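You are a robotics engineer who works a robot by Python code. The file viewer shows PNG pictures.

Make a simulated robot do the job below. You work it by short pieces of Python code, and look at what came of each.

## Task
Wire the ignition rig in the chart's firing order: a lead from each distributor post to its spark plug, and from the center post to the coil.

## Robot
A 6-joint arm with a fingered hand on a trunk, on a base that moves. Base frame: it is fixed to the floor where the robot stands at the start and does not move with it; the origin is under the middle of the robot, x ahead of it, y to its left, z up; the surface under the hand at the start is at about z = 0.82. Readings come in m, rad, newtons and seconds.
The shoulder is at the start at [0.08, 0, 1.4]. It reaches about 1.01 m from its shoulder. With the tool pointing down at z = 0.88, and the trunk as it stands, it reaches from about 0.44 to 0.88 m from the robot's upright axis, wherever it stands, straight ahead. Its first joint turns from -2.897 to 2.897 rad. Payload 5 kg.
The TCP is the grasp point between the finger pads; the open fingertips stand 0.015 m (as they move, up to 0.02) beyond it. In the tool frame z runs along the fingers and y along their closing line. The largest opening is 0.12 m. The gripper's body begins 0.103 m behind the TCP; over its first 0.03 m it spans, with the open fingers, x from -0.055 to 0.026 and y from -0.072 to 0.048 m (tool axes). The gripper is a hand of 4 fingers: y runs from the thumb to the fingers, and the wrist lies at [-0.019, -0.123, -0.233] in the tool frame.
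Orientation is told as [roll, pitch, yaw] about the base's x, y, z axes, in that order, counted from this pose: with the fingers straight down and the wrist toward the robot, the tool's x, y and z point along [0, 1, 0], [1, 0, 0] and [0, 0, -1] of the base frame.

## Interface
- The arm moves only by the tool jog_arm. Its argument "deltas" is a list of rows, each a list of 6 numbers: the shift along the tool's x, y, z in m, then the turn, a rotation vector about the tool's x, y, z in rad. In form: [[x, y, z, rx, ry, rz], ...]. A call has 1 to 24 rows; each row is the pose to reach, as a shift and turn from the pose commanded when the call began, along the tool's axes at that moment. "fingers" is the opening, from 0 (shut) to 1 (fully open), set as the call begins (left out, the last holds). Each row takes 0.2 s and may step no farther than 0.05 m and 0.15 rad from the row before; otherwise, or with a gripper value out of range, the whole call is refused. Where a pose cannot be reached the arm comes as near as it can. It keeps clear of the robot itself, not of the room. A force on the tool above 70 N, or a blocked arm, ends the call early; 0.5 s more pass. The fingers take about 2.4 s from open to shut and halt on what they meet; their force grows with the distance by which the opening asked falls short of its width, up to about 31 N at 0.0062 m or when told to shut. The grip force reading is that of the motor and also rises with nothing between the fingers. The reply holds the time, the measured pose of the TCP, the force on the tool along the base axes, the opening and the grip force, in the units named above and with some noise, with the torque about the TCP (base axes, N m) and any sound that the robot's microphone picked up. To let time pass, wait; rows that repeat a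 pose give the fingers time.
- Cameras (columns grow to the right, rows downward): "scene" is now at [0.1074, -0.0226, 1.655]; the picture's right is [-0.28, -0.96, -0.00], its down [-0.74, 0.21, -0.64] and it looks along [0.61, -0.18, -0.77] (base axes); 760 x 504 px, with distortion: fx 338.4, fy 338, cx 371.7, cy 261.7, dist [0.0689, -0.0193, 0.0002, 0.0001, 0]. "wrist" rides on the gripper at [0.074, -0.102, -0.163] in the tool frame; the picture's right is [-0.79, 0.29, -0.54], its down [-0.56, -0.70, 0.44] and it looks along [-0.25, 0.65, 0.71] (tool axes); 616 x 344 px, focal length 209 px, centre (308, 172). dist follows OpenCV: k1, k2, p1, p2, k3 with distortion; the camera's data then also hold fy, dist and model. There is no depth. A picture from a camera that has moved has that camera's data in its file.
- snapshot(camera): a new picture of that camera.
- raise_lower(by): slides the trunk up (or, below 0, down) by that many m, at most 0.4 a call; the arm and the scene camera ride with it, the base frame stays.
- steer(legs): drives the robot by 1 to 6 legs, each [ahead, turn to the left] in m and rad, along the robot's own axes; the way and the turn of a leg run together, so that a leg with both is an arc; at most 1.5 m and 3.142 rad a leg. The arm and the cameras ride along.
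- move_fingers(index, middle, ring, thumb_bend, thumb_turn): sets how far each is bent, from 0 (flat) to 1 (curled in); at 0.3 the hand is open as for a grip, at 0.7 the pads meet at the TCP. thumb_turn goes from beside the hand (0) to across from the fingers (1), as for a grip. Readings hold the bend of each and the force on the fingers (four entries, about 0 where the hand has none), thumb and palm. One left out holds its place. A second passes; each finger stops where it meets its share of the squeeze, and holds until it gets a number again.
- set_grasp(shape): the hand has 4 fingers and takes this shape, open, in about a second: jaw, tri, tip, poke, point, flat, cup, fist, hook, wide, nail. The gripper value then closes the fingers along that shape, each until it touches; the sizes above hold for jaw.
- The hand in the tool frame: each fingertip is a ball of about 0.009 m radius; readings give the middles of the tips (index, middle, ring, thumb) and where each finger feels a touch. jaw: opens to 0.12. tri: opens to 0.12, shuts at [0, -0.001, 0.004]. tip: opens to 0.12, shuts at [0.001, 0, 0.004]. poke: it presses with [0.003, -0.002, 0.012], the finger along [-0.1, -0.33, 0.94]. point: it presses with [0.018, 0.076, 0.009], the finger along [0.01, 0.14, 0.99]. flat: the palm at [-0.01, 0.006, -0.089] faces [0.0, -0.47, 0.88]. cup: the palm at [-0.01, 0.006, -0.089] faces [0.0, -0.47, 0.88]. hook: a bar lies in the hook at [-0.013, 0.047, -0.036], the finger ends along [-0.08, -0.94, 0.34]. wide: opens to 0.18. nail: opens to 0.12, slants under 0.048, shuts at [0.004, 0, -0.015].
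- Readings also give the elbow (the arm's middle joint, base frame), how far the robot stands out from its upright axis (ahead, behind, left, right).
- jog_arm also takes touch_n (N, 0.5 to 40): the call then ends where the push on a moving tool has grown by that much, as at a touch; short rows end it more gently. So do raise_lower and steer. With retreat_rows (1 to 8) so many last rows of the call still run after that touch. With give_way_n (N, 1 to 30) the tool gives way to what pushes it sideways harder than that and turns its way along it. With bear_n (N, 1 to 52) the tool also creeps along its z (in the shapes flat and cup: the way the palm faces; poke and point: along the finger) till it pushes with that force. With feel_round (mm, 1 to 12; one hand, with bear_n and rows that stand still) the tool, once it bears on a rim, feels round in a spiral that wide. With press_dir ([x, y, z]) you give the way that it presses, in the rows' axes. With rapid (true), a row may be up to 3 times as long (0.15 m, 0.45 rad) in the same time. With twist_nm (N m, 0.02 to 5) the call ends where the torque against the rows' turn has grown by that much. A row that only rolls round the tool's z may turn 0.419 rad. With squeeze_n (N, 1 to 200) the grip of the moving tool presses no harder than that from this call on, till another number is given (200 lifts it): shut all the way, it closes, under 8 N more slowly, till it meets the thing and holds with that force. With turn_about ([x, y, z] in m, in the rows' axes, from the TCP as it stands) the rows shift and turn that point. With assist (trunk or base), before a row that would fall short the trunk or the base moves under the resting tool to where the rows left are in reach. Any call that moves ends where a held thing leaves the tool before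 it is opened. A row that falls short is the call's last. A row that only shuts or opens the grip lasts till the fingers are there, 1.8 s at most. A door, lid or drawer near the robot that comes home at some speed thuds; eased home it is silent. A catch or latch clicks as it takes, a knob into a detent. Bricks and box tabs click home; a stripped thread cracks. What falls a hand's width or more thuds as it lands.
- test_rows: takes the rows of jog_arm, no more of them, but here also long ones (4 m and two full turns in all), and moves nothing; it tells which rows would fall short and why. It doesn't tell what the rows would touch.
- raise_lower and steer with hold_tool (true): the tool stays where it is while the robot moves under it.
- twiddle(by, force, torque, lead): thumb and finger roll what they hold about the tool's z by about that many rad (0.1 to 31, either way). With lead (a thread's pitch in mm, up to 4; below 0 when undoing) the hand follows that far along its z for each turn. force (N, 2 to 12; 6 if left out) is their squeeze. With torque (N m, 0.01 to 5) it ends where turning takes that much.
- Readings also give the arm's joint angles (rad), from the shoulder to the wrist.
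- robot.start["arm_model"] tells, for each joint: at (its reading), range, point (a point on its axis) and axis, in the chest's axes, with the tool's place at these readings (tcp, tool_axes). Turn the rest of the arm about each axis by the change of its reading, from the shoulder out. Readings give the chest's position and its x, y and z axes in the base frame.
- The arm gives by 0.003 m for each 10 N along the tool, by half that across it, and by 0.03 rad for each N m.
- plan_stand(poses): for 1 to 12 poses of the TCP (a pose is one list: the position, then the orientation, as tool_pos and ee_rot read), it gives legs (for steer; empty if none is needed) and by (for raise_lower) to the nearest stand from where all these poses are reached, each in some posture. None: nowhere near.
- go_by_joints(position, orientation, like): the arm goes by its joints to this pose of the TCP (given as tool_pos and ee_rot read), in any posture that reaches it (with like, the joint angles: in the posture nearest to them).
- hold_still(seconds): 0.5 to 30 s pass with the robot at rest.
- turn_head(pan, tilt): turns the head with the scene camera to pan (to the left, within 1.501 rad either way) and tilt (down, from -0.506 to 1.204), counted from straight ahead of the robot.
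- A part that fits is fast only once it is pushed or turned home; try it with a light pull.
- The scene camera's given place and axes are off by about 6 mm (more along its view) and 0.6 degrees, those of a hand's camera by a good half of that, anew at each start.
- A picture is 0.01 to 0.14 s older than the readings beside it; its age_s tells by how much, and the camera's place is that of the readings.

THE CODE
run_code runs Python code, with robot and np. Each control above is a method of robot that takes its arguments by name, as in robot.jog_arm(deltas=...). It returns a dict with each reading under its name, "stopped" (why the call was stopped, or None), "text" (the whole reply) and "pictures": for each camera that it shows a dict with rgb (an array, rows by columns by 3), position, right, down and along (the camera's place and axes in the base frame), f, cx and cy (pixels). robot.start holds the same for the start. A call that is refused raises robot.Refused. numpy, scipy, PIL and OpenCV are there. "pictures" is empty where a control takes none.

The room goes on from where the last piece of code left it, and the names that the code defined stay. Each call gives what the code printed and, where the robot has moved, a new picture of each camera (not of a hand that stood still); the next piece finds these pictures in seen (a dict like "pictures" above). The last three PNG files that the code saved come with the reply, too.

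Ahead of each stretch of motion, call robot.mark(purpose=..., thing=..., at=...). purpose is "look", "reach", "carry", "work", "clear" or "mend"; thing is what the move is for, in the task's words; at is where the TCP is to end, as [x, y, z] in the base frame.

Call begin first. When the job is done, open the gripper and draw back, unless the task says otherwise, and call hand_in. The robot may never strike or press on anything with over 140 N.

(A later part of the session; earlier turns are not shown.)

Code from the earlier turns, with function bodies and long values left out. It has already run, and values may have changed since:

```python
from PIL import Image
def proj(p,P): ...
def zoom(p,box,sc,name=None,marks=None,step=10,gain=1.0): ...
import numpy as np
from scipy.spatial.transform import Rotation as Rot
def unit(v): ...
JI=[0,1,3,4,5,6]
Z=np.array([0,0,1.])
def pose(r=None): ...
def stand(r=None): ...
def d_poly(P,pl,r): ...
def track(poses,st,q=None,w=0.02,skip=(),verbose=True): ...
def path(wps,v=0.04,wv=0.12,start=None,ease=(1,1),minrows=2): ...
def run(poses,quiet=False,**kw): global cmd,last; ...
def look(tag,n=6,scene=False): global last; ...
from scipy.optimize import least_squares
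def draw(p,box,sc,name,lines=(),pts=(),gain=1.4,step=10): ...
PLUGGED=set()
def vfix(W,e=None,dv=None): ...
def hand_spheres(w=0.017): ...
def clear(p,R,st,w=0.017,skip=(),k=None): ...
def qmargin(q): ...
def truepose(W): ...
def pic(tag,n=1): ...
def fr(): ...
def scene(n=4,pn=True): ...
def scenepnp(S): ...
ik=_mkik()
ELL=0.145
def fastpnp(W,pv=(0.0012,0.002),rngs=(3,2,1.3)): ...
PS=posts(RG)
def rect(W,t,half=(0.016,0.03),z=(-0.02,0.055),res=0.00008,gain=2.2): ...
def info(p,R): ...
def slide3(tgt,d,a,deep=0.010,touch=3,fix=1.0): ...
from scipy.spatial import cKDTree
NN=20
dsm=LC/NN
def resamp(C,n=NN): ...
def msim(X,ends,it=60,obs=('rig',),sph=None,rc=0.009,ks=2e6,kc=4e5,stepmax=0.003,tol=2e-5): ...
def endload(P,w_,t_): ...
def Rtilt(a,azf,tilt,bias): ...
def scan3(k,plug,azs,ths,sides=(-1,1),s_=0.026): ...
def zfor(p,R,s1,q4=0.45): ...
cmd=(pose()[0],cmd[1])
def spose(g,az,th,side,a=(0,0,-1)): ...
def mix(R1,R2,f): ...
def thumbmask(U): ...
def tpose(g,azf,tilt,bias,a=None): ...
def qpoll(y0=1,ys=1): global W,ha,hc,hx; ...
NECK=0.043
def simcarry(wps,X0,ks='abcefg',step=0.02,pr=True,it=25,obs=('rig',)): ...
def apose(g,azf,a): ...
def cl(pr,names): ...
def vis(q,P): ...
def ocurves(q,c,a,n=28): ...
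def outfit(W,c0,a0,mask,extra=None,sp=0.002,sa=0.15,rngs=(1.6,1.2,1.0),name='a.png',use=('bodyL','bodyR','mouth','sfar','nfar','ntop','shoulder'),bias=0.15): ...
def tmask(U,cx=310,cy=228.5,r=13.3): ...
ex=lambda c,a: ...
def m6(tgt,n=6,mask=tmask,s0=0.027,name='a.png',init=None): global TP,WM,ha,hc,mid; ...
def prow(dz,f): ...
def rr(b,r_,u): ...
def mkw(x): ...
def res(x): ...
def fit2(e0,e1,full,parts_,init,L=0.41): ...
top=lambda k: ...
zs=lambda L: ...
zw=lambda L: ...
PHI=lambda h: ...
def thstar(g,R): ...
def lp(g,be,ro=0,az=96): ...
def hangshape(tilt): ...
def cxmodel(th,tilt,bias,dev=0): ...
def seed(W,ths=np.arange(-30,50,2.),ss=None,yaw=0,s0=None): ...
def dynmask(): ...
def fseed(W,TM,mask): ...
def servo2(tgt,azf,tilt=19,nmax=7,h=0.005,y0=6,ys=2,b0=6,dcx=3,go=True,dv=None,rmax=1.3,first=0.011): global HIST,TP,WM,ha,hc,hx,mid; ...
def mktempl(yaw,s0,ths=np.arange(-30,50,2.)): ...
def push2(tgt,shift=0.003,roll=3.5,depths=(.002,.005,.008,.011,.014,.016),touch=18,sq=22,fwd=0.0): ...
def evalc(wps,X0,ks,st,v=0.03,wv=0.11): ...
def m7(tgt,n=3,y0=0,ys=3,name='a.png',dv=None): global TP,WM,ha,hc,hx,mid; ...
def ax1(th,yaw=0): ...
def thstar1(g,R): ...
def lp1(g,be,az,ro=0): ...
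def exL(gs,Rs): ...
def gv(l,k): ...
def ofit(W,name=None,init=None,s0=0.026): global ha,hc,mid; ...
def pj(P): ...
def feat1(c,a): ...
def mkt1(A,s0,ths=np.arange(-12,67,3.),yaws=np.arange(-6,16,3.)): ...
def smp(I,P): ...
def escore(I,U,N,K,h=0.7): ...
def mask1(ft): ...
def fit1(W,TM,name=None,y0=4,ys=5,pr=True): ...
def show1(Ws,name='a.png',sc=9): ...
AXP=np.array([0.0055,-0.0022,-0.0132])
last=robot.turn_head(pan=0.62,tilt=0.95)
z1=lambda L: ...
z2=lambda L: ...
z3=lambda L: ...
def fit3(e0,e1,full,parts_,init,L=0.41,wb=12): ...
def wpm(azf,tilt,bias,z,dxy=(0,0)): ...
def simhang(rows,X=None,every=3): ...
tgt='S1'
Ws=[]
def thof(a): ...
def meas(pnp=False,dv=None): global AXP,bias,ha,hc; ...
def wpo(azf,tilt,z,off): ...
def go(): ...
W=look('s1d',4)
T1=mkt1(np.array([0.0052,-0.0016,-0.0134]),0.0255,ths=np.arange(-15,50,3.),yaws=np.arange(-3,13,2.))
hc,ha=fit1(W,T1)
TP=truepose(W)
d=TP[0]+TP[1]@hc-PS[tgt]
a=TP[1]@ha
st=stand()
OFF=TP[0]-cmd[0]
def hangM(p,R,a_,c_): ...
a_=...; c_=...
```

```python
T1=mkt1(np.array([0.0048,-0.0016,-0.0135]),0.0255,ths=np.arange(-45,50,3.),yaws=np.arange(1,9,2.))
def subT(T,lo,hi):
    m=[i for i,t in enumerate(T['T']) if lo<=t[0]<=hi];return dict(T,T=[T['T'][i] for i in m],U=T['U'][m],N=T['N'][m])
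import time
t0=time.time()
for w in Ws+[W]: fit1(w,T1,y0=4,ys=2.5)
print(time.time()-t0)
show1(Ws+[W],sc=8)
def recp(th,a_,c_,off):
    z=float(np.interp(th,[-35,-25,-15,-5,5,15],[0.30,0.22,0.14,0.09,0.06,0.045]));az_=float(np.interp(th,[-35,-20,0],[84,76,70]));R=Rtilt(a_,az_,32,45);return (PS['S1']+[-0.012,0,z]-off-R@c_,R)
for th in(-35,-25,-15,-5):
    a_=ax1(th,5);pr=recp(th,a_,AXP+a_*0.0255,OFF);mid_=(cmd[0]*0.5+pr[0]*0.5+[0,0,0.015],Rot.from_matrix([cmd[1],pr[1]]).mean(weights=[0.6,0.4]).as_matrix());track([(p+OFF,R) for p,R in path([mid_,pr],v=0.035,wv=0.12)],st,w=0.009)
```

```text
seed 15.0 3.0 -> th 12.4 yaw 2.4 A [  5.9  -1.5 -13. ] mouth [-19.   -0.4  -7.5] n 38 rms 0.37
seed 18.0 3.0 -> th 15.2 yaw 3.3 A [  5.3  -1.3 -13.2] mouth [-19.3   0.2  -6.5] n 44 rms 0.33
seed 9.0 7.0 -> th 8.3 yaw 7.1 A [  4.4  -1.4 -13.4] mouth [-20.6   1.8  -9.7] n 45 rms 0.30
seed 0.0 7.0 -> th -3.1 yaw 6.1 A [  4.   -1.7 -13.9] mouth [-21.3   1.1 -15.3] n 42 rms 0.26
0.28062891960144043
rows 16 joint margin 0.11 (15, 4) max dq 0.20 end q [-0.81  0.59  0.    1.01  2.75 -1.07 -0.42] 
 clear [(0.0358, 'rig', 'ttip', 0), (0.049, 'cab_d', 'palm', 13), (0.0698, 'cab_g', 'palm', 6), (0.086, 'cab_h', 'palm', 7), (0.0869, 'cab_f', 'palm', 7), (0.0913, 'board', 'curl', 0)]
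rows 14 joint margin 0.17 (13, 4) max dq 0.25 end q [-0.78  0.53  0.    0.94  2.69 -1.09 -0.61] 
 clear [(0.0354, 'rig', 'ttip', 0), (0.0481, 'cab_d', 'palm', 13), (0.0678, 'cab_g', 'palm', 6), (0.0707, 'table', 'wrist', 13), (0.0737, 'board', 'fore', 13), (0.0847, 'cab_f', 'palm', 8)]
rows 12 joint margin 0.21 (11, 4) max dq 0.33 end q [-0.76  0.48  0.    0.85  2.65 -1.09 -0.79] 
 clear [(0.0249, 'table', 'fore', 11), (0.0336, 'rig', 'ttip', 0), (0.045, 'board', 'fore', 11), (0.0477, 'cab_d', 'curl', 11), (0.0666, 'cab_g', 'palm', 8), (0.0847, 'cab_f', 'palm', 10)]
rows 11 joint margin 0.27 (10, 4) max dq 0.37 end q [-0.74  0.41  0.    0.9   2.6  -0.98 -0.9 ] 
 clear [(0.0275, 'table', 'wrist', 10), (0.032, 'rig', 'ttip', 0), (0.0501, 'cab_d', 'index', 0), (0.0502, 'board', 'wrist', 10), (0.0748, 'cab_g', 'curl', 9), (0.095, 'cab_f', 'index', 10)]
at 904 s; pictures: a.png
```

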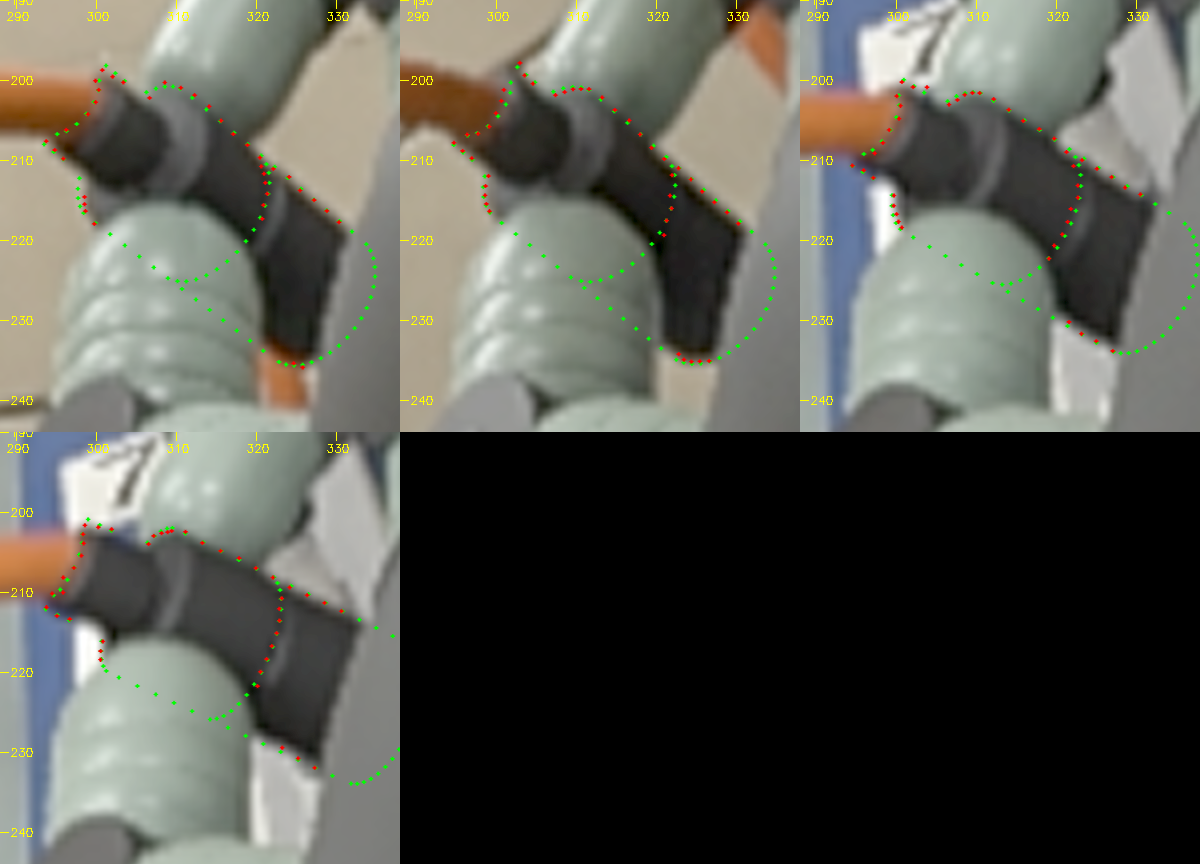

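```python
Ws=[];bias=10.0;az=68
def meas(pnp=False,dv=None,snap=False,adapt=True):
    global hc,ha,bias,AXP
    if snap:
        W=look('sv',1)
    else: W=pic('sv')
    th0=thof(ha);c,a=fit1(W,subT(T1,th0-27,th0+22),y0=4.5,ys=2.5);Ws.append(W);ok=len(W['fit'][1])>=22
    if ok:
        hc,ha=c,a;AXP=c-a*0.0255
        if adapt: bias=float(np.clip(bias-0.8*(thof(a)-th0),-5,20))
    d=aa=None
    if pnp:
        W['dv']=np.zeros(6) if dv is None else dv.copy();nn=fastpnp(W,rngs=(4,3,2,1.3));TP_=truepose(W);d=TP_[0]+TP_[1]@hc-PS[tgt];aa=TP_[1]@ha
        W['off']=TP_[0]+TP_[1]@hc-(cmd[0]+cmd[1]@hc);print('  pnp',nn,'d',np.round(d*1000,1),'off',np.round(W['off']*1000,1),'axis',np.round(aa,2),'bias',round(bias,1));ok=ok and nn[0]>=20 and nn[1]<0.5
    return ok,d,aa,W
def approach():
    robot.mark(purpose="carry",thing="last lead's boot to spark plug 1",at=list(map(float,wpo(az,0,-0.016,OFF)[0])))
    r=run(path([wpo(az,30,0.02,OFF)],v=0.03,wv=0.11));ok,d,a,W=meas(True,None,adapt=False)
    if r['stopped'] or not(2<thof(ha)<50): return 'C'
    r=run(path([wpo(az,23,0.0065,W['off'] if ok else OFF)],v=0.012,wv=0.11));ok,d,a,W=meas(True,W['dv'])
    if ok and not r['stopped'] and (np.linalg.norm(d[:2])>0.004 or d[2]<0.003) and thof(ha)>0:
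        r=run(path([wpo(az,23,0.0065,W['off'])],v=0.012,wv=0.11));ok,d,a,W=meas(True,W['dv'])
    if r['stopped'] or not ok or np.linalg.norm(d[:2])>0.004 or d[2]<0.003 or thof(ha)<0: return 'D'
    r=slide3(tgt,d,a);ok,d,a,W=meas(True,W['dv']);return 'slid'
def go():
    ok,_,_,W=meas(snap=True,adapt=False)
    if not ok or thof(ha)<-38: return 'start'
    pr=recp(thof(ha)-2,ha,hc,OFF);mid_=(cmd[0]*0.5+pr[0]*0.5+[0,0,0.015],Rot.from_matrix([cmd[1],pr[1]]).mean(weights=[0.6,0.4]).as_matrix())
    robot.mark(purpose="mend",thing="let the swivelled boot swing back in the pinch",at=list(map(float,pr[0])))
    r=run(path([mid_,pr],v=0.035,wv=0.12))
    for i in range(9):
        ok,_,_,W=meas(adapt=False)
        if r['stopped'] or not ok or r['grasp_force']<5: return 'rec%d'%i
        if thof(ha)>=11: return approach()
        r=run(path([recp(thof(ha),ha,hc,OFF)],v=0.02,wv=0.06,minrows=5),quiet=True)
    return 'slow'
print(go());fr();show1(Ws[-9:],sc=7);Image.fromarray(np.hstack([rect(w,PS[tgt],z=(-0.03,0.05)) for w in Ws[-3:]])).save('c.png')
```

```text
seed -9.0 7.0 -> th -12.7 yaw 8.0 A [  3.3  -1.5 -14.5] mouth [-21.3   2.1 -20. ] n 42 rms 0.28
t 909.6 stop None pos [0.4857 0.4268 1.0732] err [ 3.3 -1.  -6.3] [-0.005  0.001 -0.01 ] F [-0.5, 0.3, -0.4] w 0.0092 gf 20.0
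   {'touch': [[0.0051, 0.0066, -0.0156], None, None, [0.004, -0.0103, -0.0173]], "joints allow a turn about the tool's z of": [2.443, -0.349]}
seed -15.0 7.0 -> th -15.0 yaw 8.0 A [  3.7  -1.  -14.1] mouth [-20.7   2.5 -20.6] n 31 rms 0.34
seed 0.0 7.0 -> th 2.0 yaw 9.3 A [  3.6  -1.8 -14. ] mouth [-21.5   2.3 -13.1] n 35 rms 0.28
seed 6.0 7.0 -> th 8.0 yaw 8.5 A [  3.6  -2.  -13.9] mouth [-21.4   1.8 -10.3] n 40 rms 0.34
seed 15.0 7.0 -> th 11.7 yaw 5.2 A [  3.2  -1.7 -14.1] mouth [-21.7   0.6  -8.9] n 32 rms 0.29
t 916.6 stop None pos [0.5022 0.4335 0.9444] err [ 3.3 -1.4 -8.1] [-0.005  0.006 -0.003] F [0.6, 0.2, 0.3] w 0.0095 gf 15.9
   {'touch': [[0.0037, 0.0055, -0.0144], None, None, [0.0041, -0.0101, -0.0164]], "joints allow a turn about the tool's z of": [0.0, -0.873]}
seed 15.0 7.0 -> th 14.9 yaw 8.6 A [  4.   -1.3 -14.2] mouth [-20.4   2.5  -7.7] n 34 rms 0.35
  pnp (75, 0.16552002829719825) d [ 2.4 -0.7 20.7] off [ 3.4 -1.1 -7.8] axis [ 0.55 -0.08 -0.83] bias 10.0
t 918.2 stop None pos [0.5031 0.4345 0.9329] err [ 2.8 -1.  -6.3] [-0.006  0.005 -0.004] F [-0.6, -0.1, -1.0] w 0.0097 gf 14.2
   {'touch': [[0.0046, 0.0063, -0.0135], None, None, [0.005, -0.0113, -0.0165]], "joints allow a turn about the tool's z of": [0.0, 0.0]}
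seed 18.0 7.0 -> th 16.7 yaw 7.1 A [  4.3  -1.5 -13.8] mouth [-19.9   1.7  -6.6] n 40 rms 0.35
  pnp (66, 0.1535223994285639) d [0.6 2.5 6.8] off [ 4.2 -0.1 -7.5] axis [ 0.37 -0.05 -0.93] bias 8.6
t 920.4 stop stopped in row 7: the force on the tool changed by as much as was asked; the commanded pose now lies on the row's line, as far along as the tool got pos [0.5103 0.43   0.9184] err [0. 0. 0.] [0. 0. 0.] F [-2.4, -1.7, -1.2] w 0.0098 gf 20.2
   {'touch': [[0.0075, 0.0059, -0.0141], None, None, [0.0051, -0.011, -0.0168]], "joints allow a turn about the tool's z of": [2.443, -0.175], 'stopped in row 7': "the force on the tool changed by as much as was asked; the commanded pose now lies on the row's line, as far along as the tool got"}
seed 18.0 7.0 -> th 14.1 yaw 4.8 A [  3.8  -1.3 -14.4] mouth [-20.8   0.8  -8.2] n 31 rms 0.39
  pnp (51, 0.19584020738065044) d [-2.7 -2.1 -8.9] off [-0.7  1.1 -2.4] axis [-0.06 -0.02 -1.  ] bias 10.6
slid
  fingers [16.7, 0.0, 0.0, 0.0, 19.1, 0.1] [0.0081, 0.0117, -0.0148] [0.0033, -0.0179, -0.0172] [[0.0075, 0.0059, -0.0141], None, None, [0.0051, -0.011, -0.0168]]
at 921 s; pictures: scene, wrist, a.png, c.png
```

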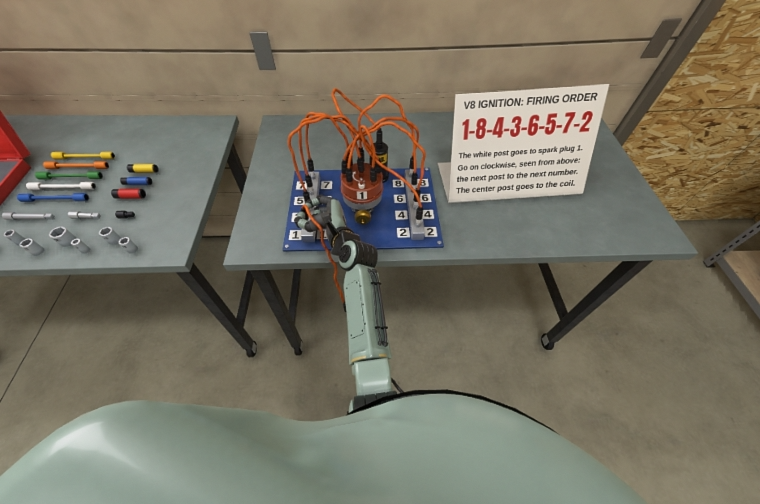

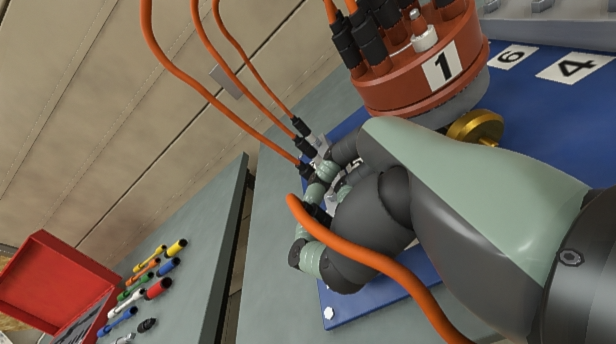

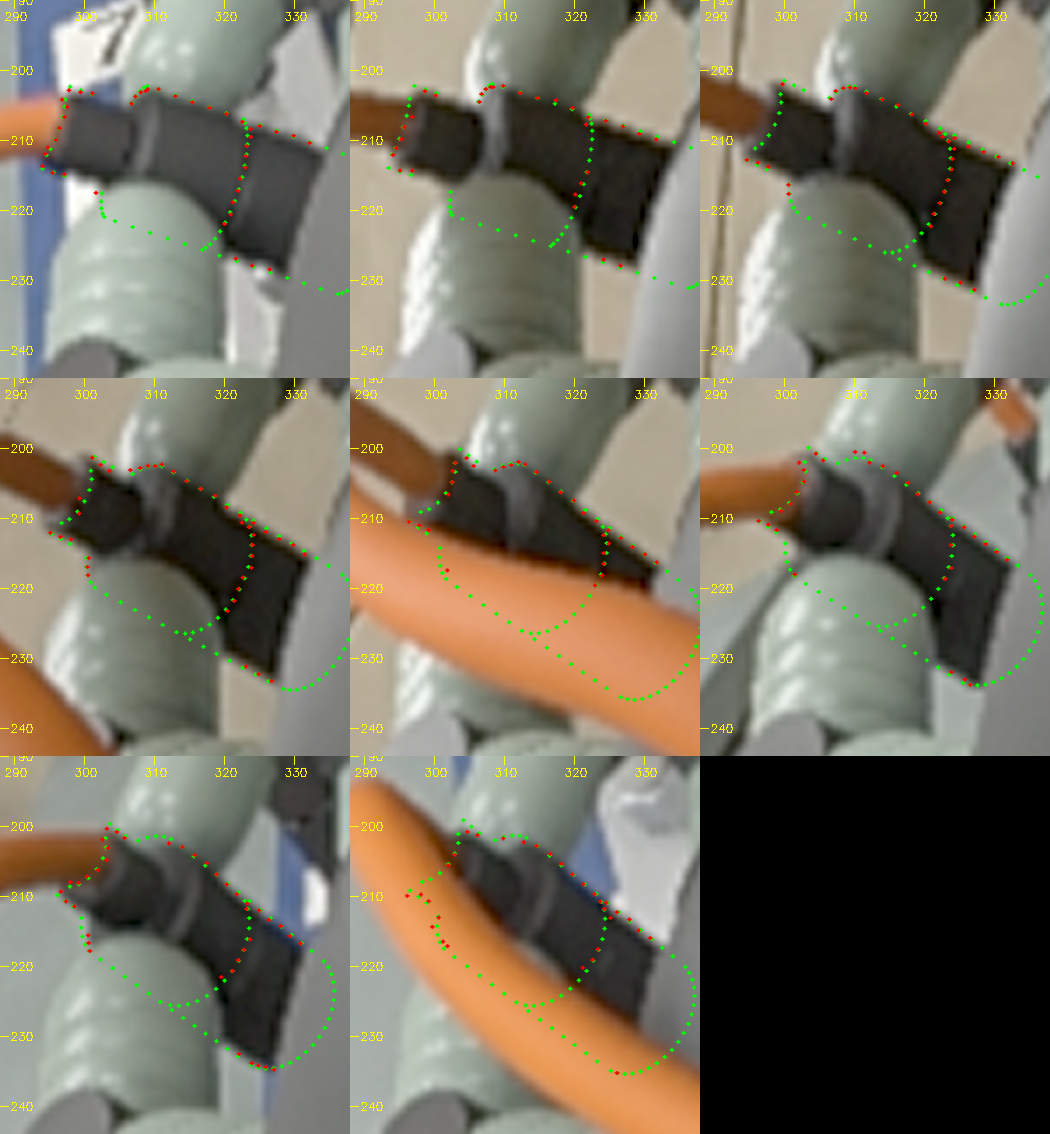

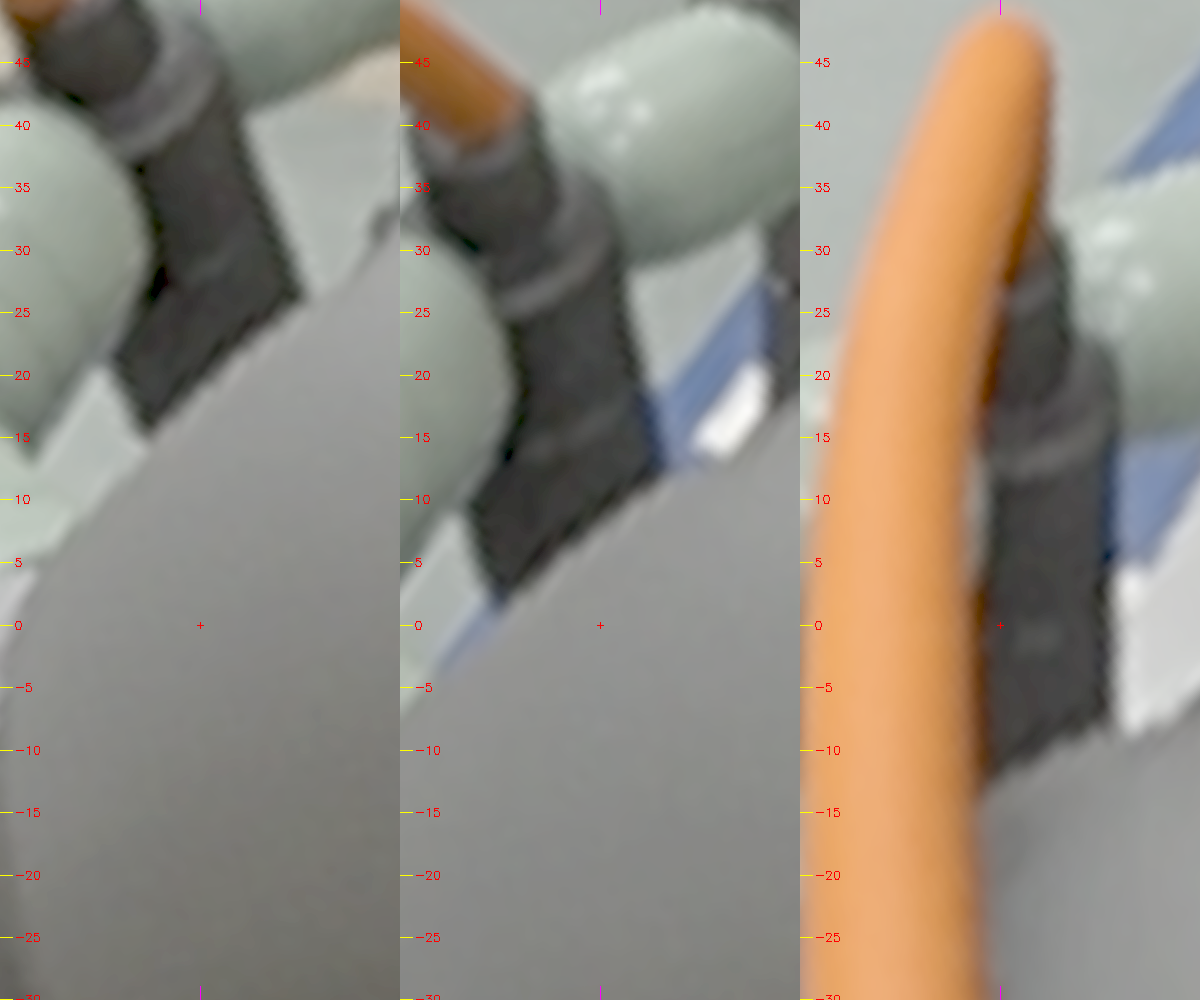

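```python
W=look('s1on',5);S=scene(5);c_,a_=fit1(W,subT(T1,0,40),y0=5,ys=2.5);W['dv']=Ws[-1]['dv'].copy();print(fastpnp(W,rngs=(4,3,2,1.3)),np.round(W['dv']*1000,1));TP=truepose(W)
d=TP[0]+TP[1]@c_-PS[tgt];a=TP[1]@a_;print('d',np.round(d*1000,1),'a',np.round(a,2),np.round((TP[0]-pose()[0])*1000,1),'pinch-tip',np.round((TP[0]+TP[1]@(c_-a_*0.0255)-PS[tgt])*1000,1))
print(W['rd'].keys());
o1=draw(W,(280,180,350,250),9,None,pts=[(W['fit'][0],(0,255,0))],gain=1.7);Image.fromarray(o1).save('a.png')
zoom(S,(285,175,385,320),7,'s.png',gain=1.3);Image.fromarray(W['rgb']).resize((1232,688),Image.LANCZOS).save('w.png')
```

```text
seed 12.0 7.0 -> th 14.7 yaw 6.9 A [  3.8  -1.4 -14.6] mouth [-20.7   1.7  -8.1] n 25 rms 0.42
(50, 0.13369172490244452) [ 0.5 -0.6  0.8  1.  -0.8 -2.3]
d [-2.  -2.1 -6.6] a [-0.02 -0.03 -1.  ] [-0.9  1.6 -0. ] pinch-tip [-1.6 -1.4 18.9]
dict_keys(['stopped', 'text', 'taken'])
at 924 s; pictures: a.png, s.png, w.png
```

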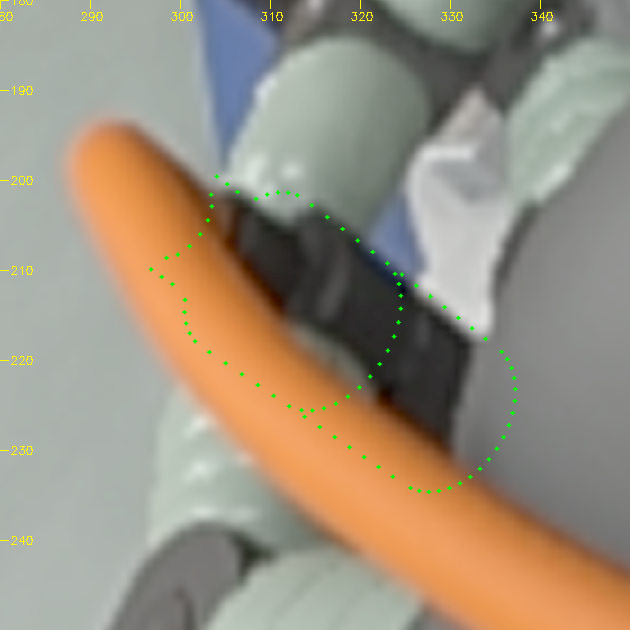

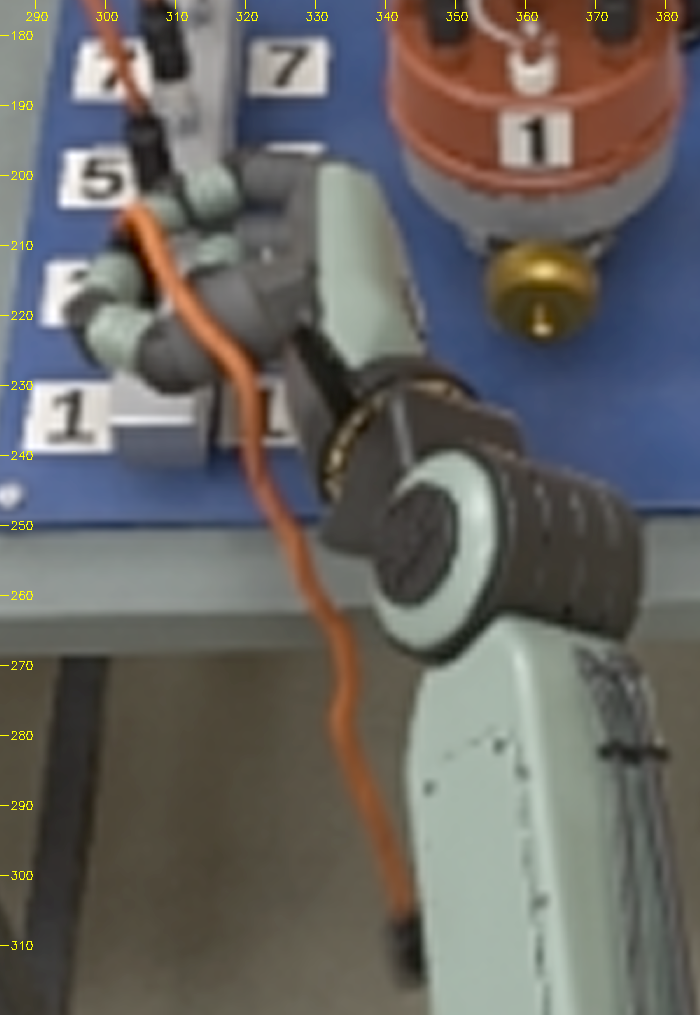

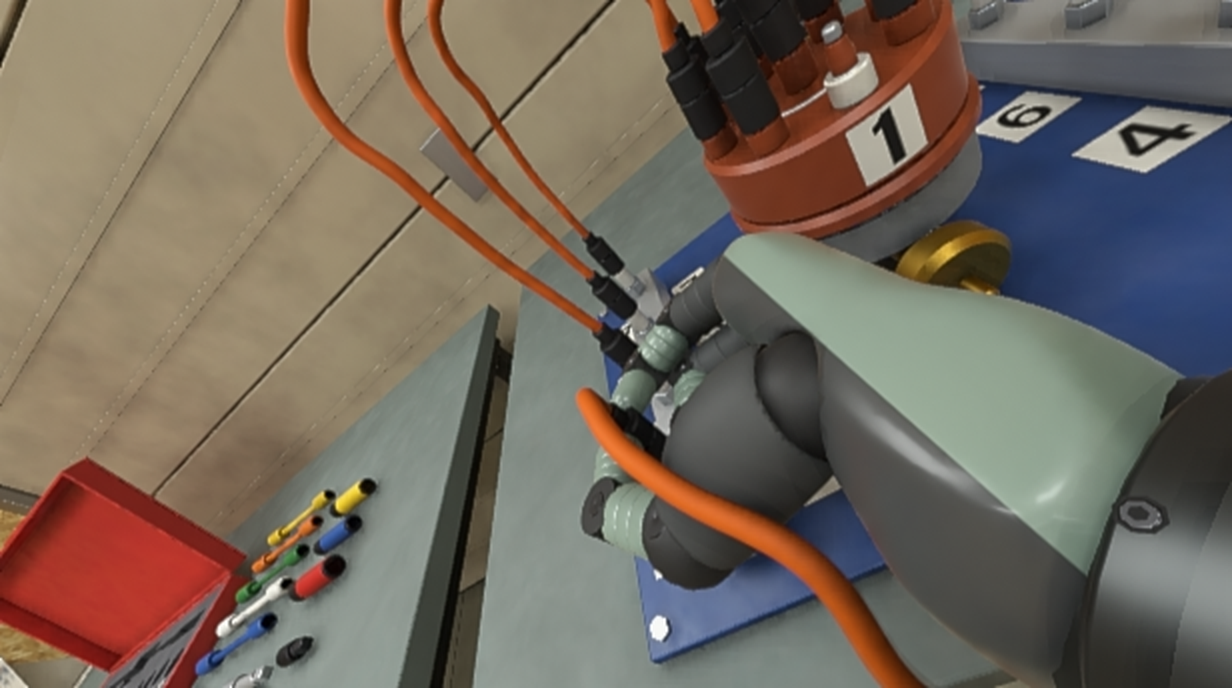

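```python
r=push2('S1',sq=38,fwd=-0.001);print(r['text'][:900])
W=look('s1post',4);c_,a_=fit1(W,subT(T1,-6,40),y0=5,ys=2.5);W['dv']=Ws[-1]['dv'].copy();print(fastpnp(W,rngs=(4,3,2,1.3)));TP=truepose(W)
print('d',np.round((TP[0]+TP[1]@c_-PS[tgt])*1000,1),'a',np.round(TP[1]@a_,2));show1([W]);Image.fromarray(rect(W,PS[tgt],z=(-0.03,0.05))).save('c.png')
```

```text
t 925.9 stop None pos [0.5082 0.4307 0.9109] err [0.6 0.6 8.5] [-0.008 -0.007 -0.002] F [3.1, 0.3, 12.8] w 0.0086 gf 31.4
   {'touch': [[0.004, 0.0054, -0.0135], None, None, [0.0031, -0.0096, -0.0169]], "joints allow a turn about the tool's z of": [2.443, 0.0], 'heard': 'snap'}
  fingers [34.3, 0.0, 0.1, 0.1, 28.5, 0.1] [0.0051, 0.0121, -0.0154] [0.002, -0.0171, -0.0169] [[0.004, 0.0054, -0.0135], None, None, [0.0031, -0.0096, -0.0169]]
HEARD ['heard: snap']
t: 925.9
tool_pos: [0.5082, 0.4307, 0.9109]
ee_rot: [1.281, 0.057, -0.429]
wrist_force: [3.1, 0.3, 12.8]
ft_torque: [-0.15, -0.04, 0.01]
gripper_width: 0.0086
grasp_force: 31.4
shape: nail
bend: [0.74, 1.0, 1.0, 0.48, 1.0]
finger forces: [34.3, 0.0, 0.1, 0.1, 28.5, 0.1]
fingertips: [[0.0051, 0.0121, -0.0154], [-0.0112, -0.0019, -0.0686], [-0.0324, -0.0039, -0.0786], [0.002, -0.0171, -0.0169]]
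touch: [[0.004, 0.0054, -0.0135], -, -, [0.0031, -0.0096, -0.0169]]
joint angles: [-0.757, 0.246, 0.0, 1.45, 0.763, -0.541, 0.649]
elbow: [-0.0349, 0.2345, 0.96]
joints allow a turn about the tool's z of: [2.443, 0.0]
trunk travel left (down, up): [-0.626, 0.214]
robot x, y, heading: [-0.2338, 0.2713, -0.649]
stands out: [0.569, 0.296, 0.586, 0.338]
chest position: [-0.2358, 0.2692, 1.3465]
chest axes: [[0.7967, -0.6044, 0.0007], [0.6044, 0.7967, 0.0009], [-0.0011, -0.0003, 1.0]]
head pan, tilt: [0.
seed 18.0 7.0 -> th 19.4 yaw 6.9 A [  3.6  -1.  -14.6] mouth [-20.3   2.1  -6.2] n 29 rms 0.31
(53, 0.14313635450544088)
d [ -0.9  -0.5 -15.3] a [ 0.08  0.02 -1.  ]
at 926 s; pictures: scene, wrist, a.png, c.png
```

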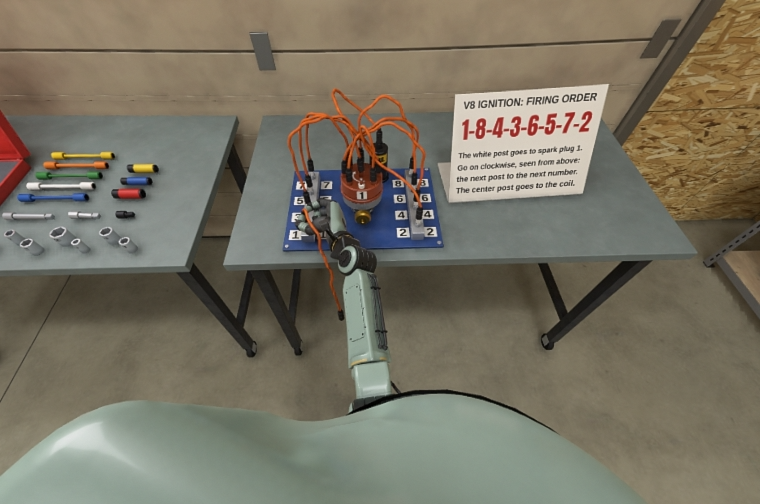

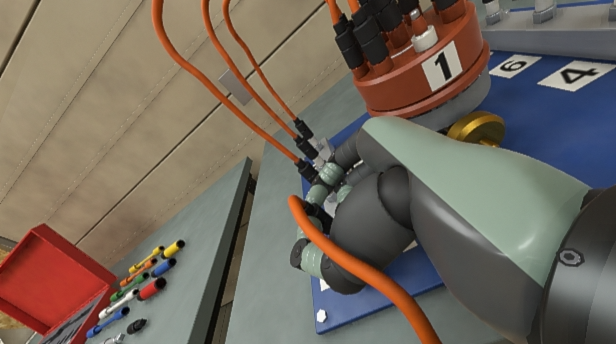

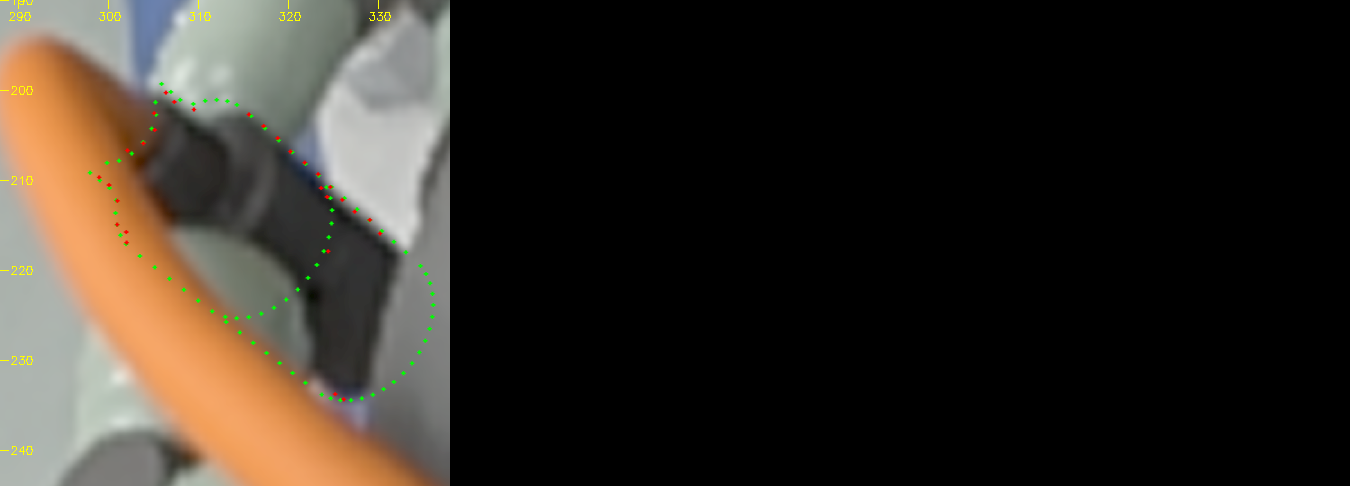

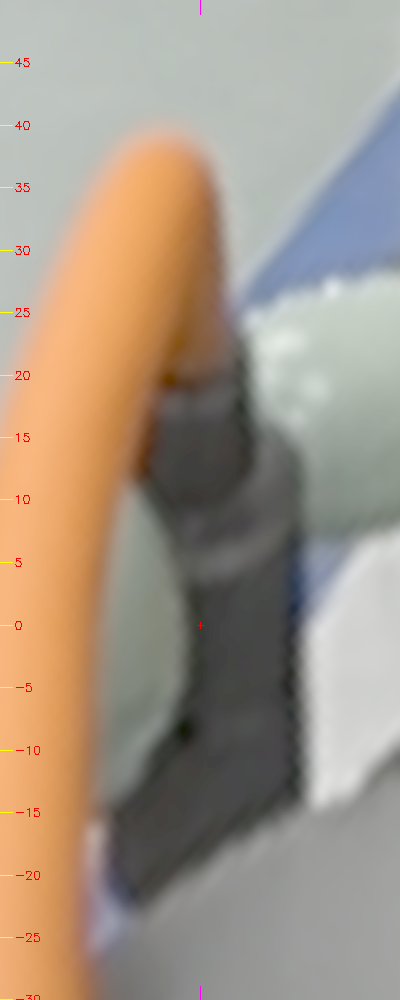

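```python
PLUGGED.add('S1'); S=scene(5); print(scenepnp(S),np.round(S['dv']*1000,1))
zoom(S,(285,185,385,330),7,'s.png',gain=1.3);zoom(W,(270,170,480,344),5,'w.png',gain=1.2)
```

```text
(287, 0.18372251934732187) [-2.8 -4.2 -1.5 -2.8  0.4  1. ]
at 928 s; pictures: s.png, w.png
```

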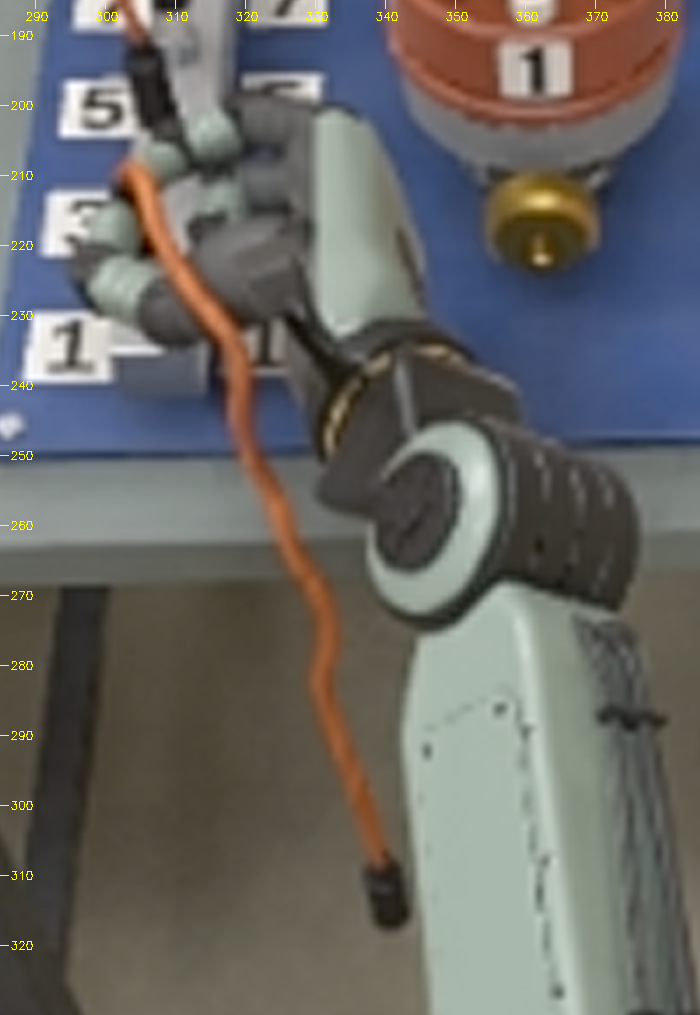

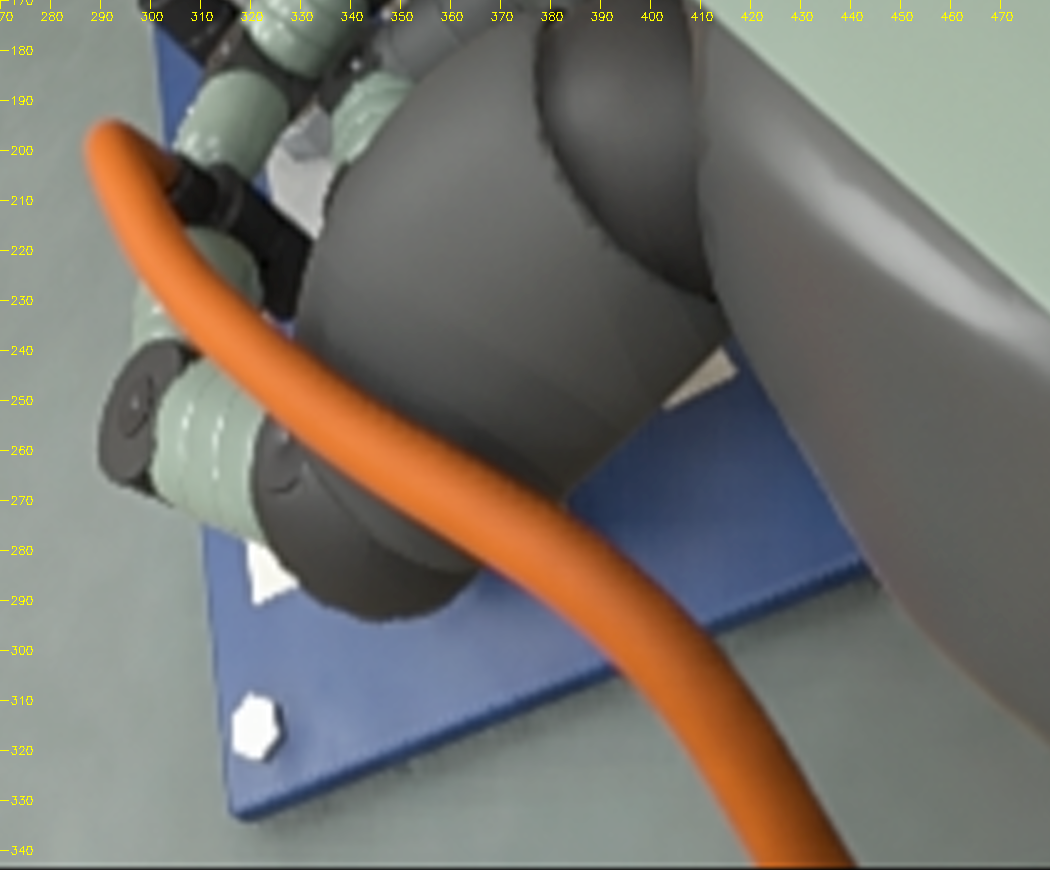

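```python
def hang2(obs,e0,init,L=0.41,endpx=None):
    pls=[(q_,resamp(np.c_[np.array(u,float),np.zeros(len(u))],60)[:,:2],wt) for q_,u,wt in obs]
    def res(x):
        C=np.vstack([e0,x.reshape(-1,3)]);e=np.diff(C,axis=0);l=np.linalg.norm(e,axis=1);t=np.vstack([Z,e/l[:,None]]);r=[];Cf=resamp(C,300)
        for q_,pl,wt in pls:
            ok=(Cf-q_['position'])@q_['along']>0.03;U=proj(q_,Cf[ok]);r+=list(np.linalg.norm(U[None]-pl[:,None],axis=2).min(1)*wt)
        if endpx: r+=list((proj(endpx[0],C[-1])-endpx[1])*3)
        return np.r_[r,(l-L/NN)/0.0002,np.diff(t,axis=0).ravel()*8,np.sqrt(np.maximum(C[:,2]-0.6,0)*2*64*dsm*dsm/ELL**3)]
    o=least_squares(res,init[1:].ravel(),x_scale=0.01,max_nfev=80);print('cost',o.cost);return np.vstack([e0,o.x.reshape(-1,3)])
e0=PS['S1']+[0,0,-0.016+NECK];t_=unit([-0.2*0.9,-0.2*0.4,1]);X={'i':np.array([e0+t_*dsm*j for j in range(NN+1)])};X=msim(X,{'i':((e0,unit([-0.02,-0.008,1])),None)},it=150,obs=(),stepmax=0.012)
uS=[(303,210),(306,213),(309,221),(313,228),(318,235),(319,243),(320,250),(324,258),(328,266),(331,273),(330.5,281),(332,289),(335.5,298),(339,308)]
uW=[(293,199),(297,212),(306,228),(321,244),(340,258),(360,269),(380,281),(400,299),(417,322),(431,343)]
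CI=hang2([(vfix(S),uS,1.0),(vfix(W),uW,0.3)],e0,X['i'],endpx=(vfix(S),np.array([339,308.])));print(np.round(CI,3))
a1=draw(S,(285,185,385,330),5,None,lines=[(proj(vfix(S),CI),(0,255,0))]);Image.fromarray(a1).save('a.png')
S_,N=hand_spheres(0.017);P=TP[0]+S_[:,:3]@TP[1].T;dd=d_poly(P,CI[2:],0.0035)-S_[:,3];print([(n,round(min(d for d,m in zip(dd,N) if m==n),3)) for n in set(N)])
```

```text
cost 114.50178391503563
[[0.505 0.421 0.934]
 [0.504 0.422 0.955]
 [0.496 0.421 0.974]
 [0.481 0.415 0.986]
 [0.463 0.406 0.987]
 [0.446 0.398 0.979]
 [0.431 0.391 0.967]
 [0.419 0.382 0.953]
 [0.407 0.373 0.939]
 [0.393 0.37  0.924]
 [0.38  0.367 0.909]
 [0.369 0.361 0.892]
 [0.36  0.354 0.876]
 [0.351 0.349 0.858]
 [0.343 0.349 0.839]
 [0.336 0.349 0.82 ]
 [0.33  0.348 0.8  ]
 [0.326 0.345 0.78 ]
 [0.322 0.342 0.76 ]
 [0.319 0.339 0.74 ]
 [0.317 0.336 0.72 ]]
[('curl', np.float64(0.056)), ('palm', np.float64(0.021)), ('index', np.float64(0.05)), ('cam', np.float64(0.078)), ('ttip', np.float64(0.043)), ('thumb', np.float64(0.008)), ('wrist', np.float64(0.01)), ('itip', np.float64(0.048))]
at 928 s; pictures: a.png
```

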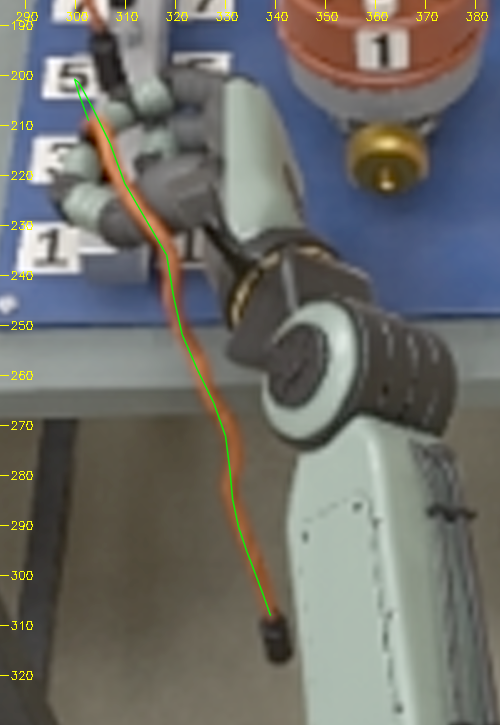

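```python
def hang2(obs,e0,init,L=0.41,endpx=None,bw=5):
    pls=[(q_,resamp(np.c_[np.array(u,float),np.zeros(len(u))],50)[:,:2],resamp(np.c_[np.array(u,float),np.zeros(len(u))],600)[:,:2],wt,nn) for q_,u,wt,nn in obs]
    def res(x):
        C=np.vstack([e0,x.reshape(-1,3)]);e=np.diff(C,axis=0);l=np.linalg.norm(e,axis=1);t=np.vstack([Z,e/l[:,None]]);r=[];Cf=resamp(C,600)
        for q_,pl,pf,wt,nn in pls:
            ok=(Cf-q_['position'])@q_['along']>0.03;U=proj(q_,Cf[ok]);r+=list(cKDTree(U).query(pl)[0]*wt*0.5)+list(cKDTree(pf).query(proj(q_,C[1:nn]))[0]*wt*2)
        if endpx: r+=list((proj(endpx[0],C[-1])-endpx[1])*3)
        return np.r_[r,(l-L/NN)/0.0002,np.diff(t,axis=0).ravel()*bw,np.sqrt(np.maximum(C[:,2]-0.6,0)*2*bw*bw*dsm*dsm/ELL**3)]
    o=least_squares(res,init[1:].ravel(),x_scale=0.01,max_nfev=80,diff_step=1e-3);print('cost',o.cost);return np.vstack([e0,o.x.reshape(-1,3)])
print(proj(vfix(S),e0),proj(vfix(W),e0))
init=resamp(np.array([e0,e0+[-0.006,-0.002,0.018],e0+[-0.03,-0.012,0.025],[0.43,0.39,0.94],[0.38,0.365,0.89],[0.34,0.35,0.8],[0.32,0.34,0.68]]),21)
CI=hang2([(vfix(S),[tuple(proj(vfix(S),e0))]+uS,1.0,21),(vfix(W),[tuple(proj(vfix(W),e0))]+uW,0.3,6)],e0,init,endpx=(vfix(S),np.array([339,308.])));print(np.round(CI,3))
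a1=draw(S,(285,185,385,330),5,None,lines=[(proj(vfix(S),CI),(0,255,0))]);a2=draw(W,(270,170,480,344),725/174,None,lines=[(proj(vfix(W),CI[:11]),(0,255,0))]);Image.fromarray(np.hstack([a1[:720],a2[:720]])).save('a.png')
S_,N=hand_spheres(0.017);P=TP[0]+S_[:,:3]@TP[1].T;dd=d_poly(P,CI[2:],0.0035)-S_[:,3];print([(n,round(min(d for d,m in zip(dd,N) if m==n),3)) for n in set(N)])
```

```text
[302.6159 209.0183] [300.1132 201.1466]
cost 39.545993008634184
[[0.505 0.421 0.934]
 [0.492 0.417 0.949]
 [0.475 0.41  0.958]
 [0.457 0.402 0.965]
 [0.438 0.395 0.965]
 [0.422 0.385 0.957]
 [0.41  0.375 0.943]
 [0.399 0.372 0.927]
 [0.388 0.371 0.909]
 [0.379 0.365 0.891]
 [0.372 0.359 0.874]
 [0.365 0.353 0.855]
 [0.358 0.35  0.836]
 [0.351 0.352 0.817]
 [0.346 0.352 0.797]
 [0.341 0.35  0.777]
 [0.339 0.347 0.757]
 [0.338 0.345 0.737]
 [0.339 0.344 0.716]
 [0.342 0.343 0.696]
 [0.346 0.343 0.676]
 [0.35  0.343 0.656]]
[('curl', np.float64(0.042)), ('palm', np.float64(0.021)), ('index', np.float64(0.049)), ('cam', np.float64(0.078)), ('ttip', np.float64(0.03)), ('thumb', np.float64(0.007)), ('wrist', np.float64(0.011)), ('itip', np.float64(0.046))]
at 928 s; pictures: a.png
```

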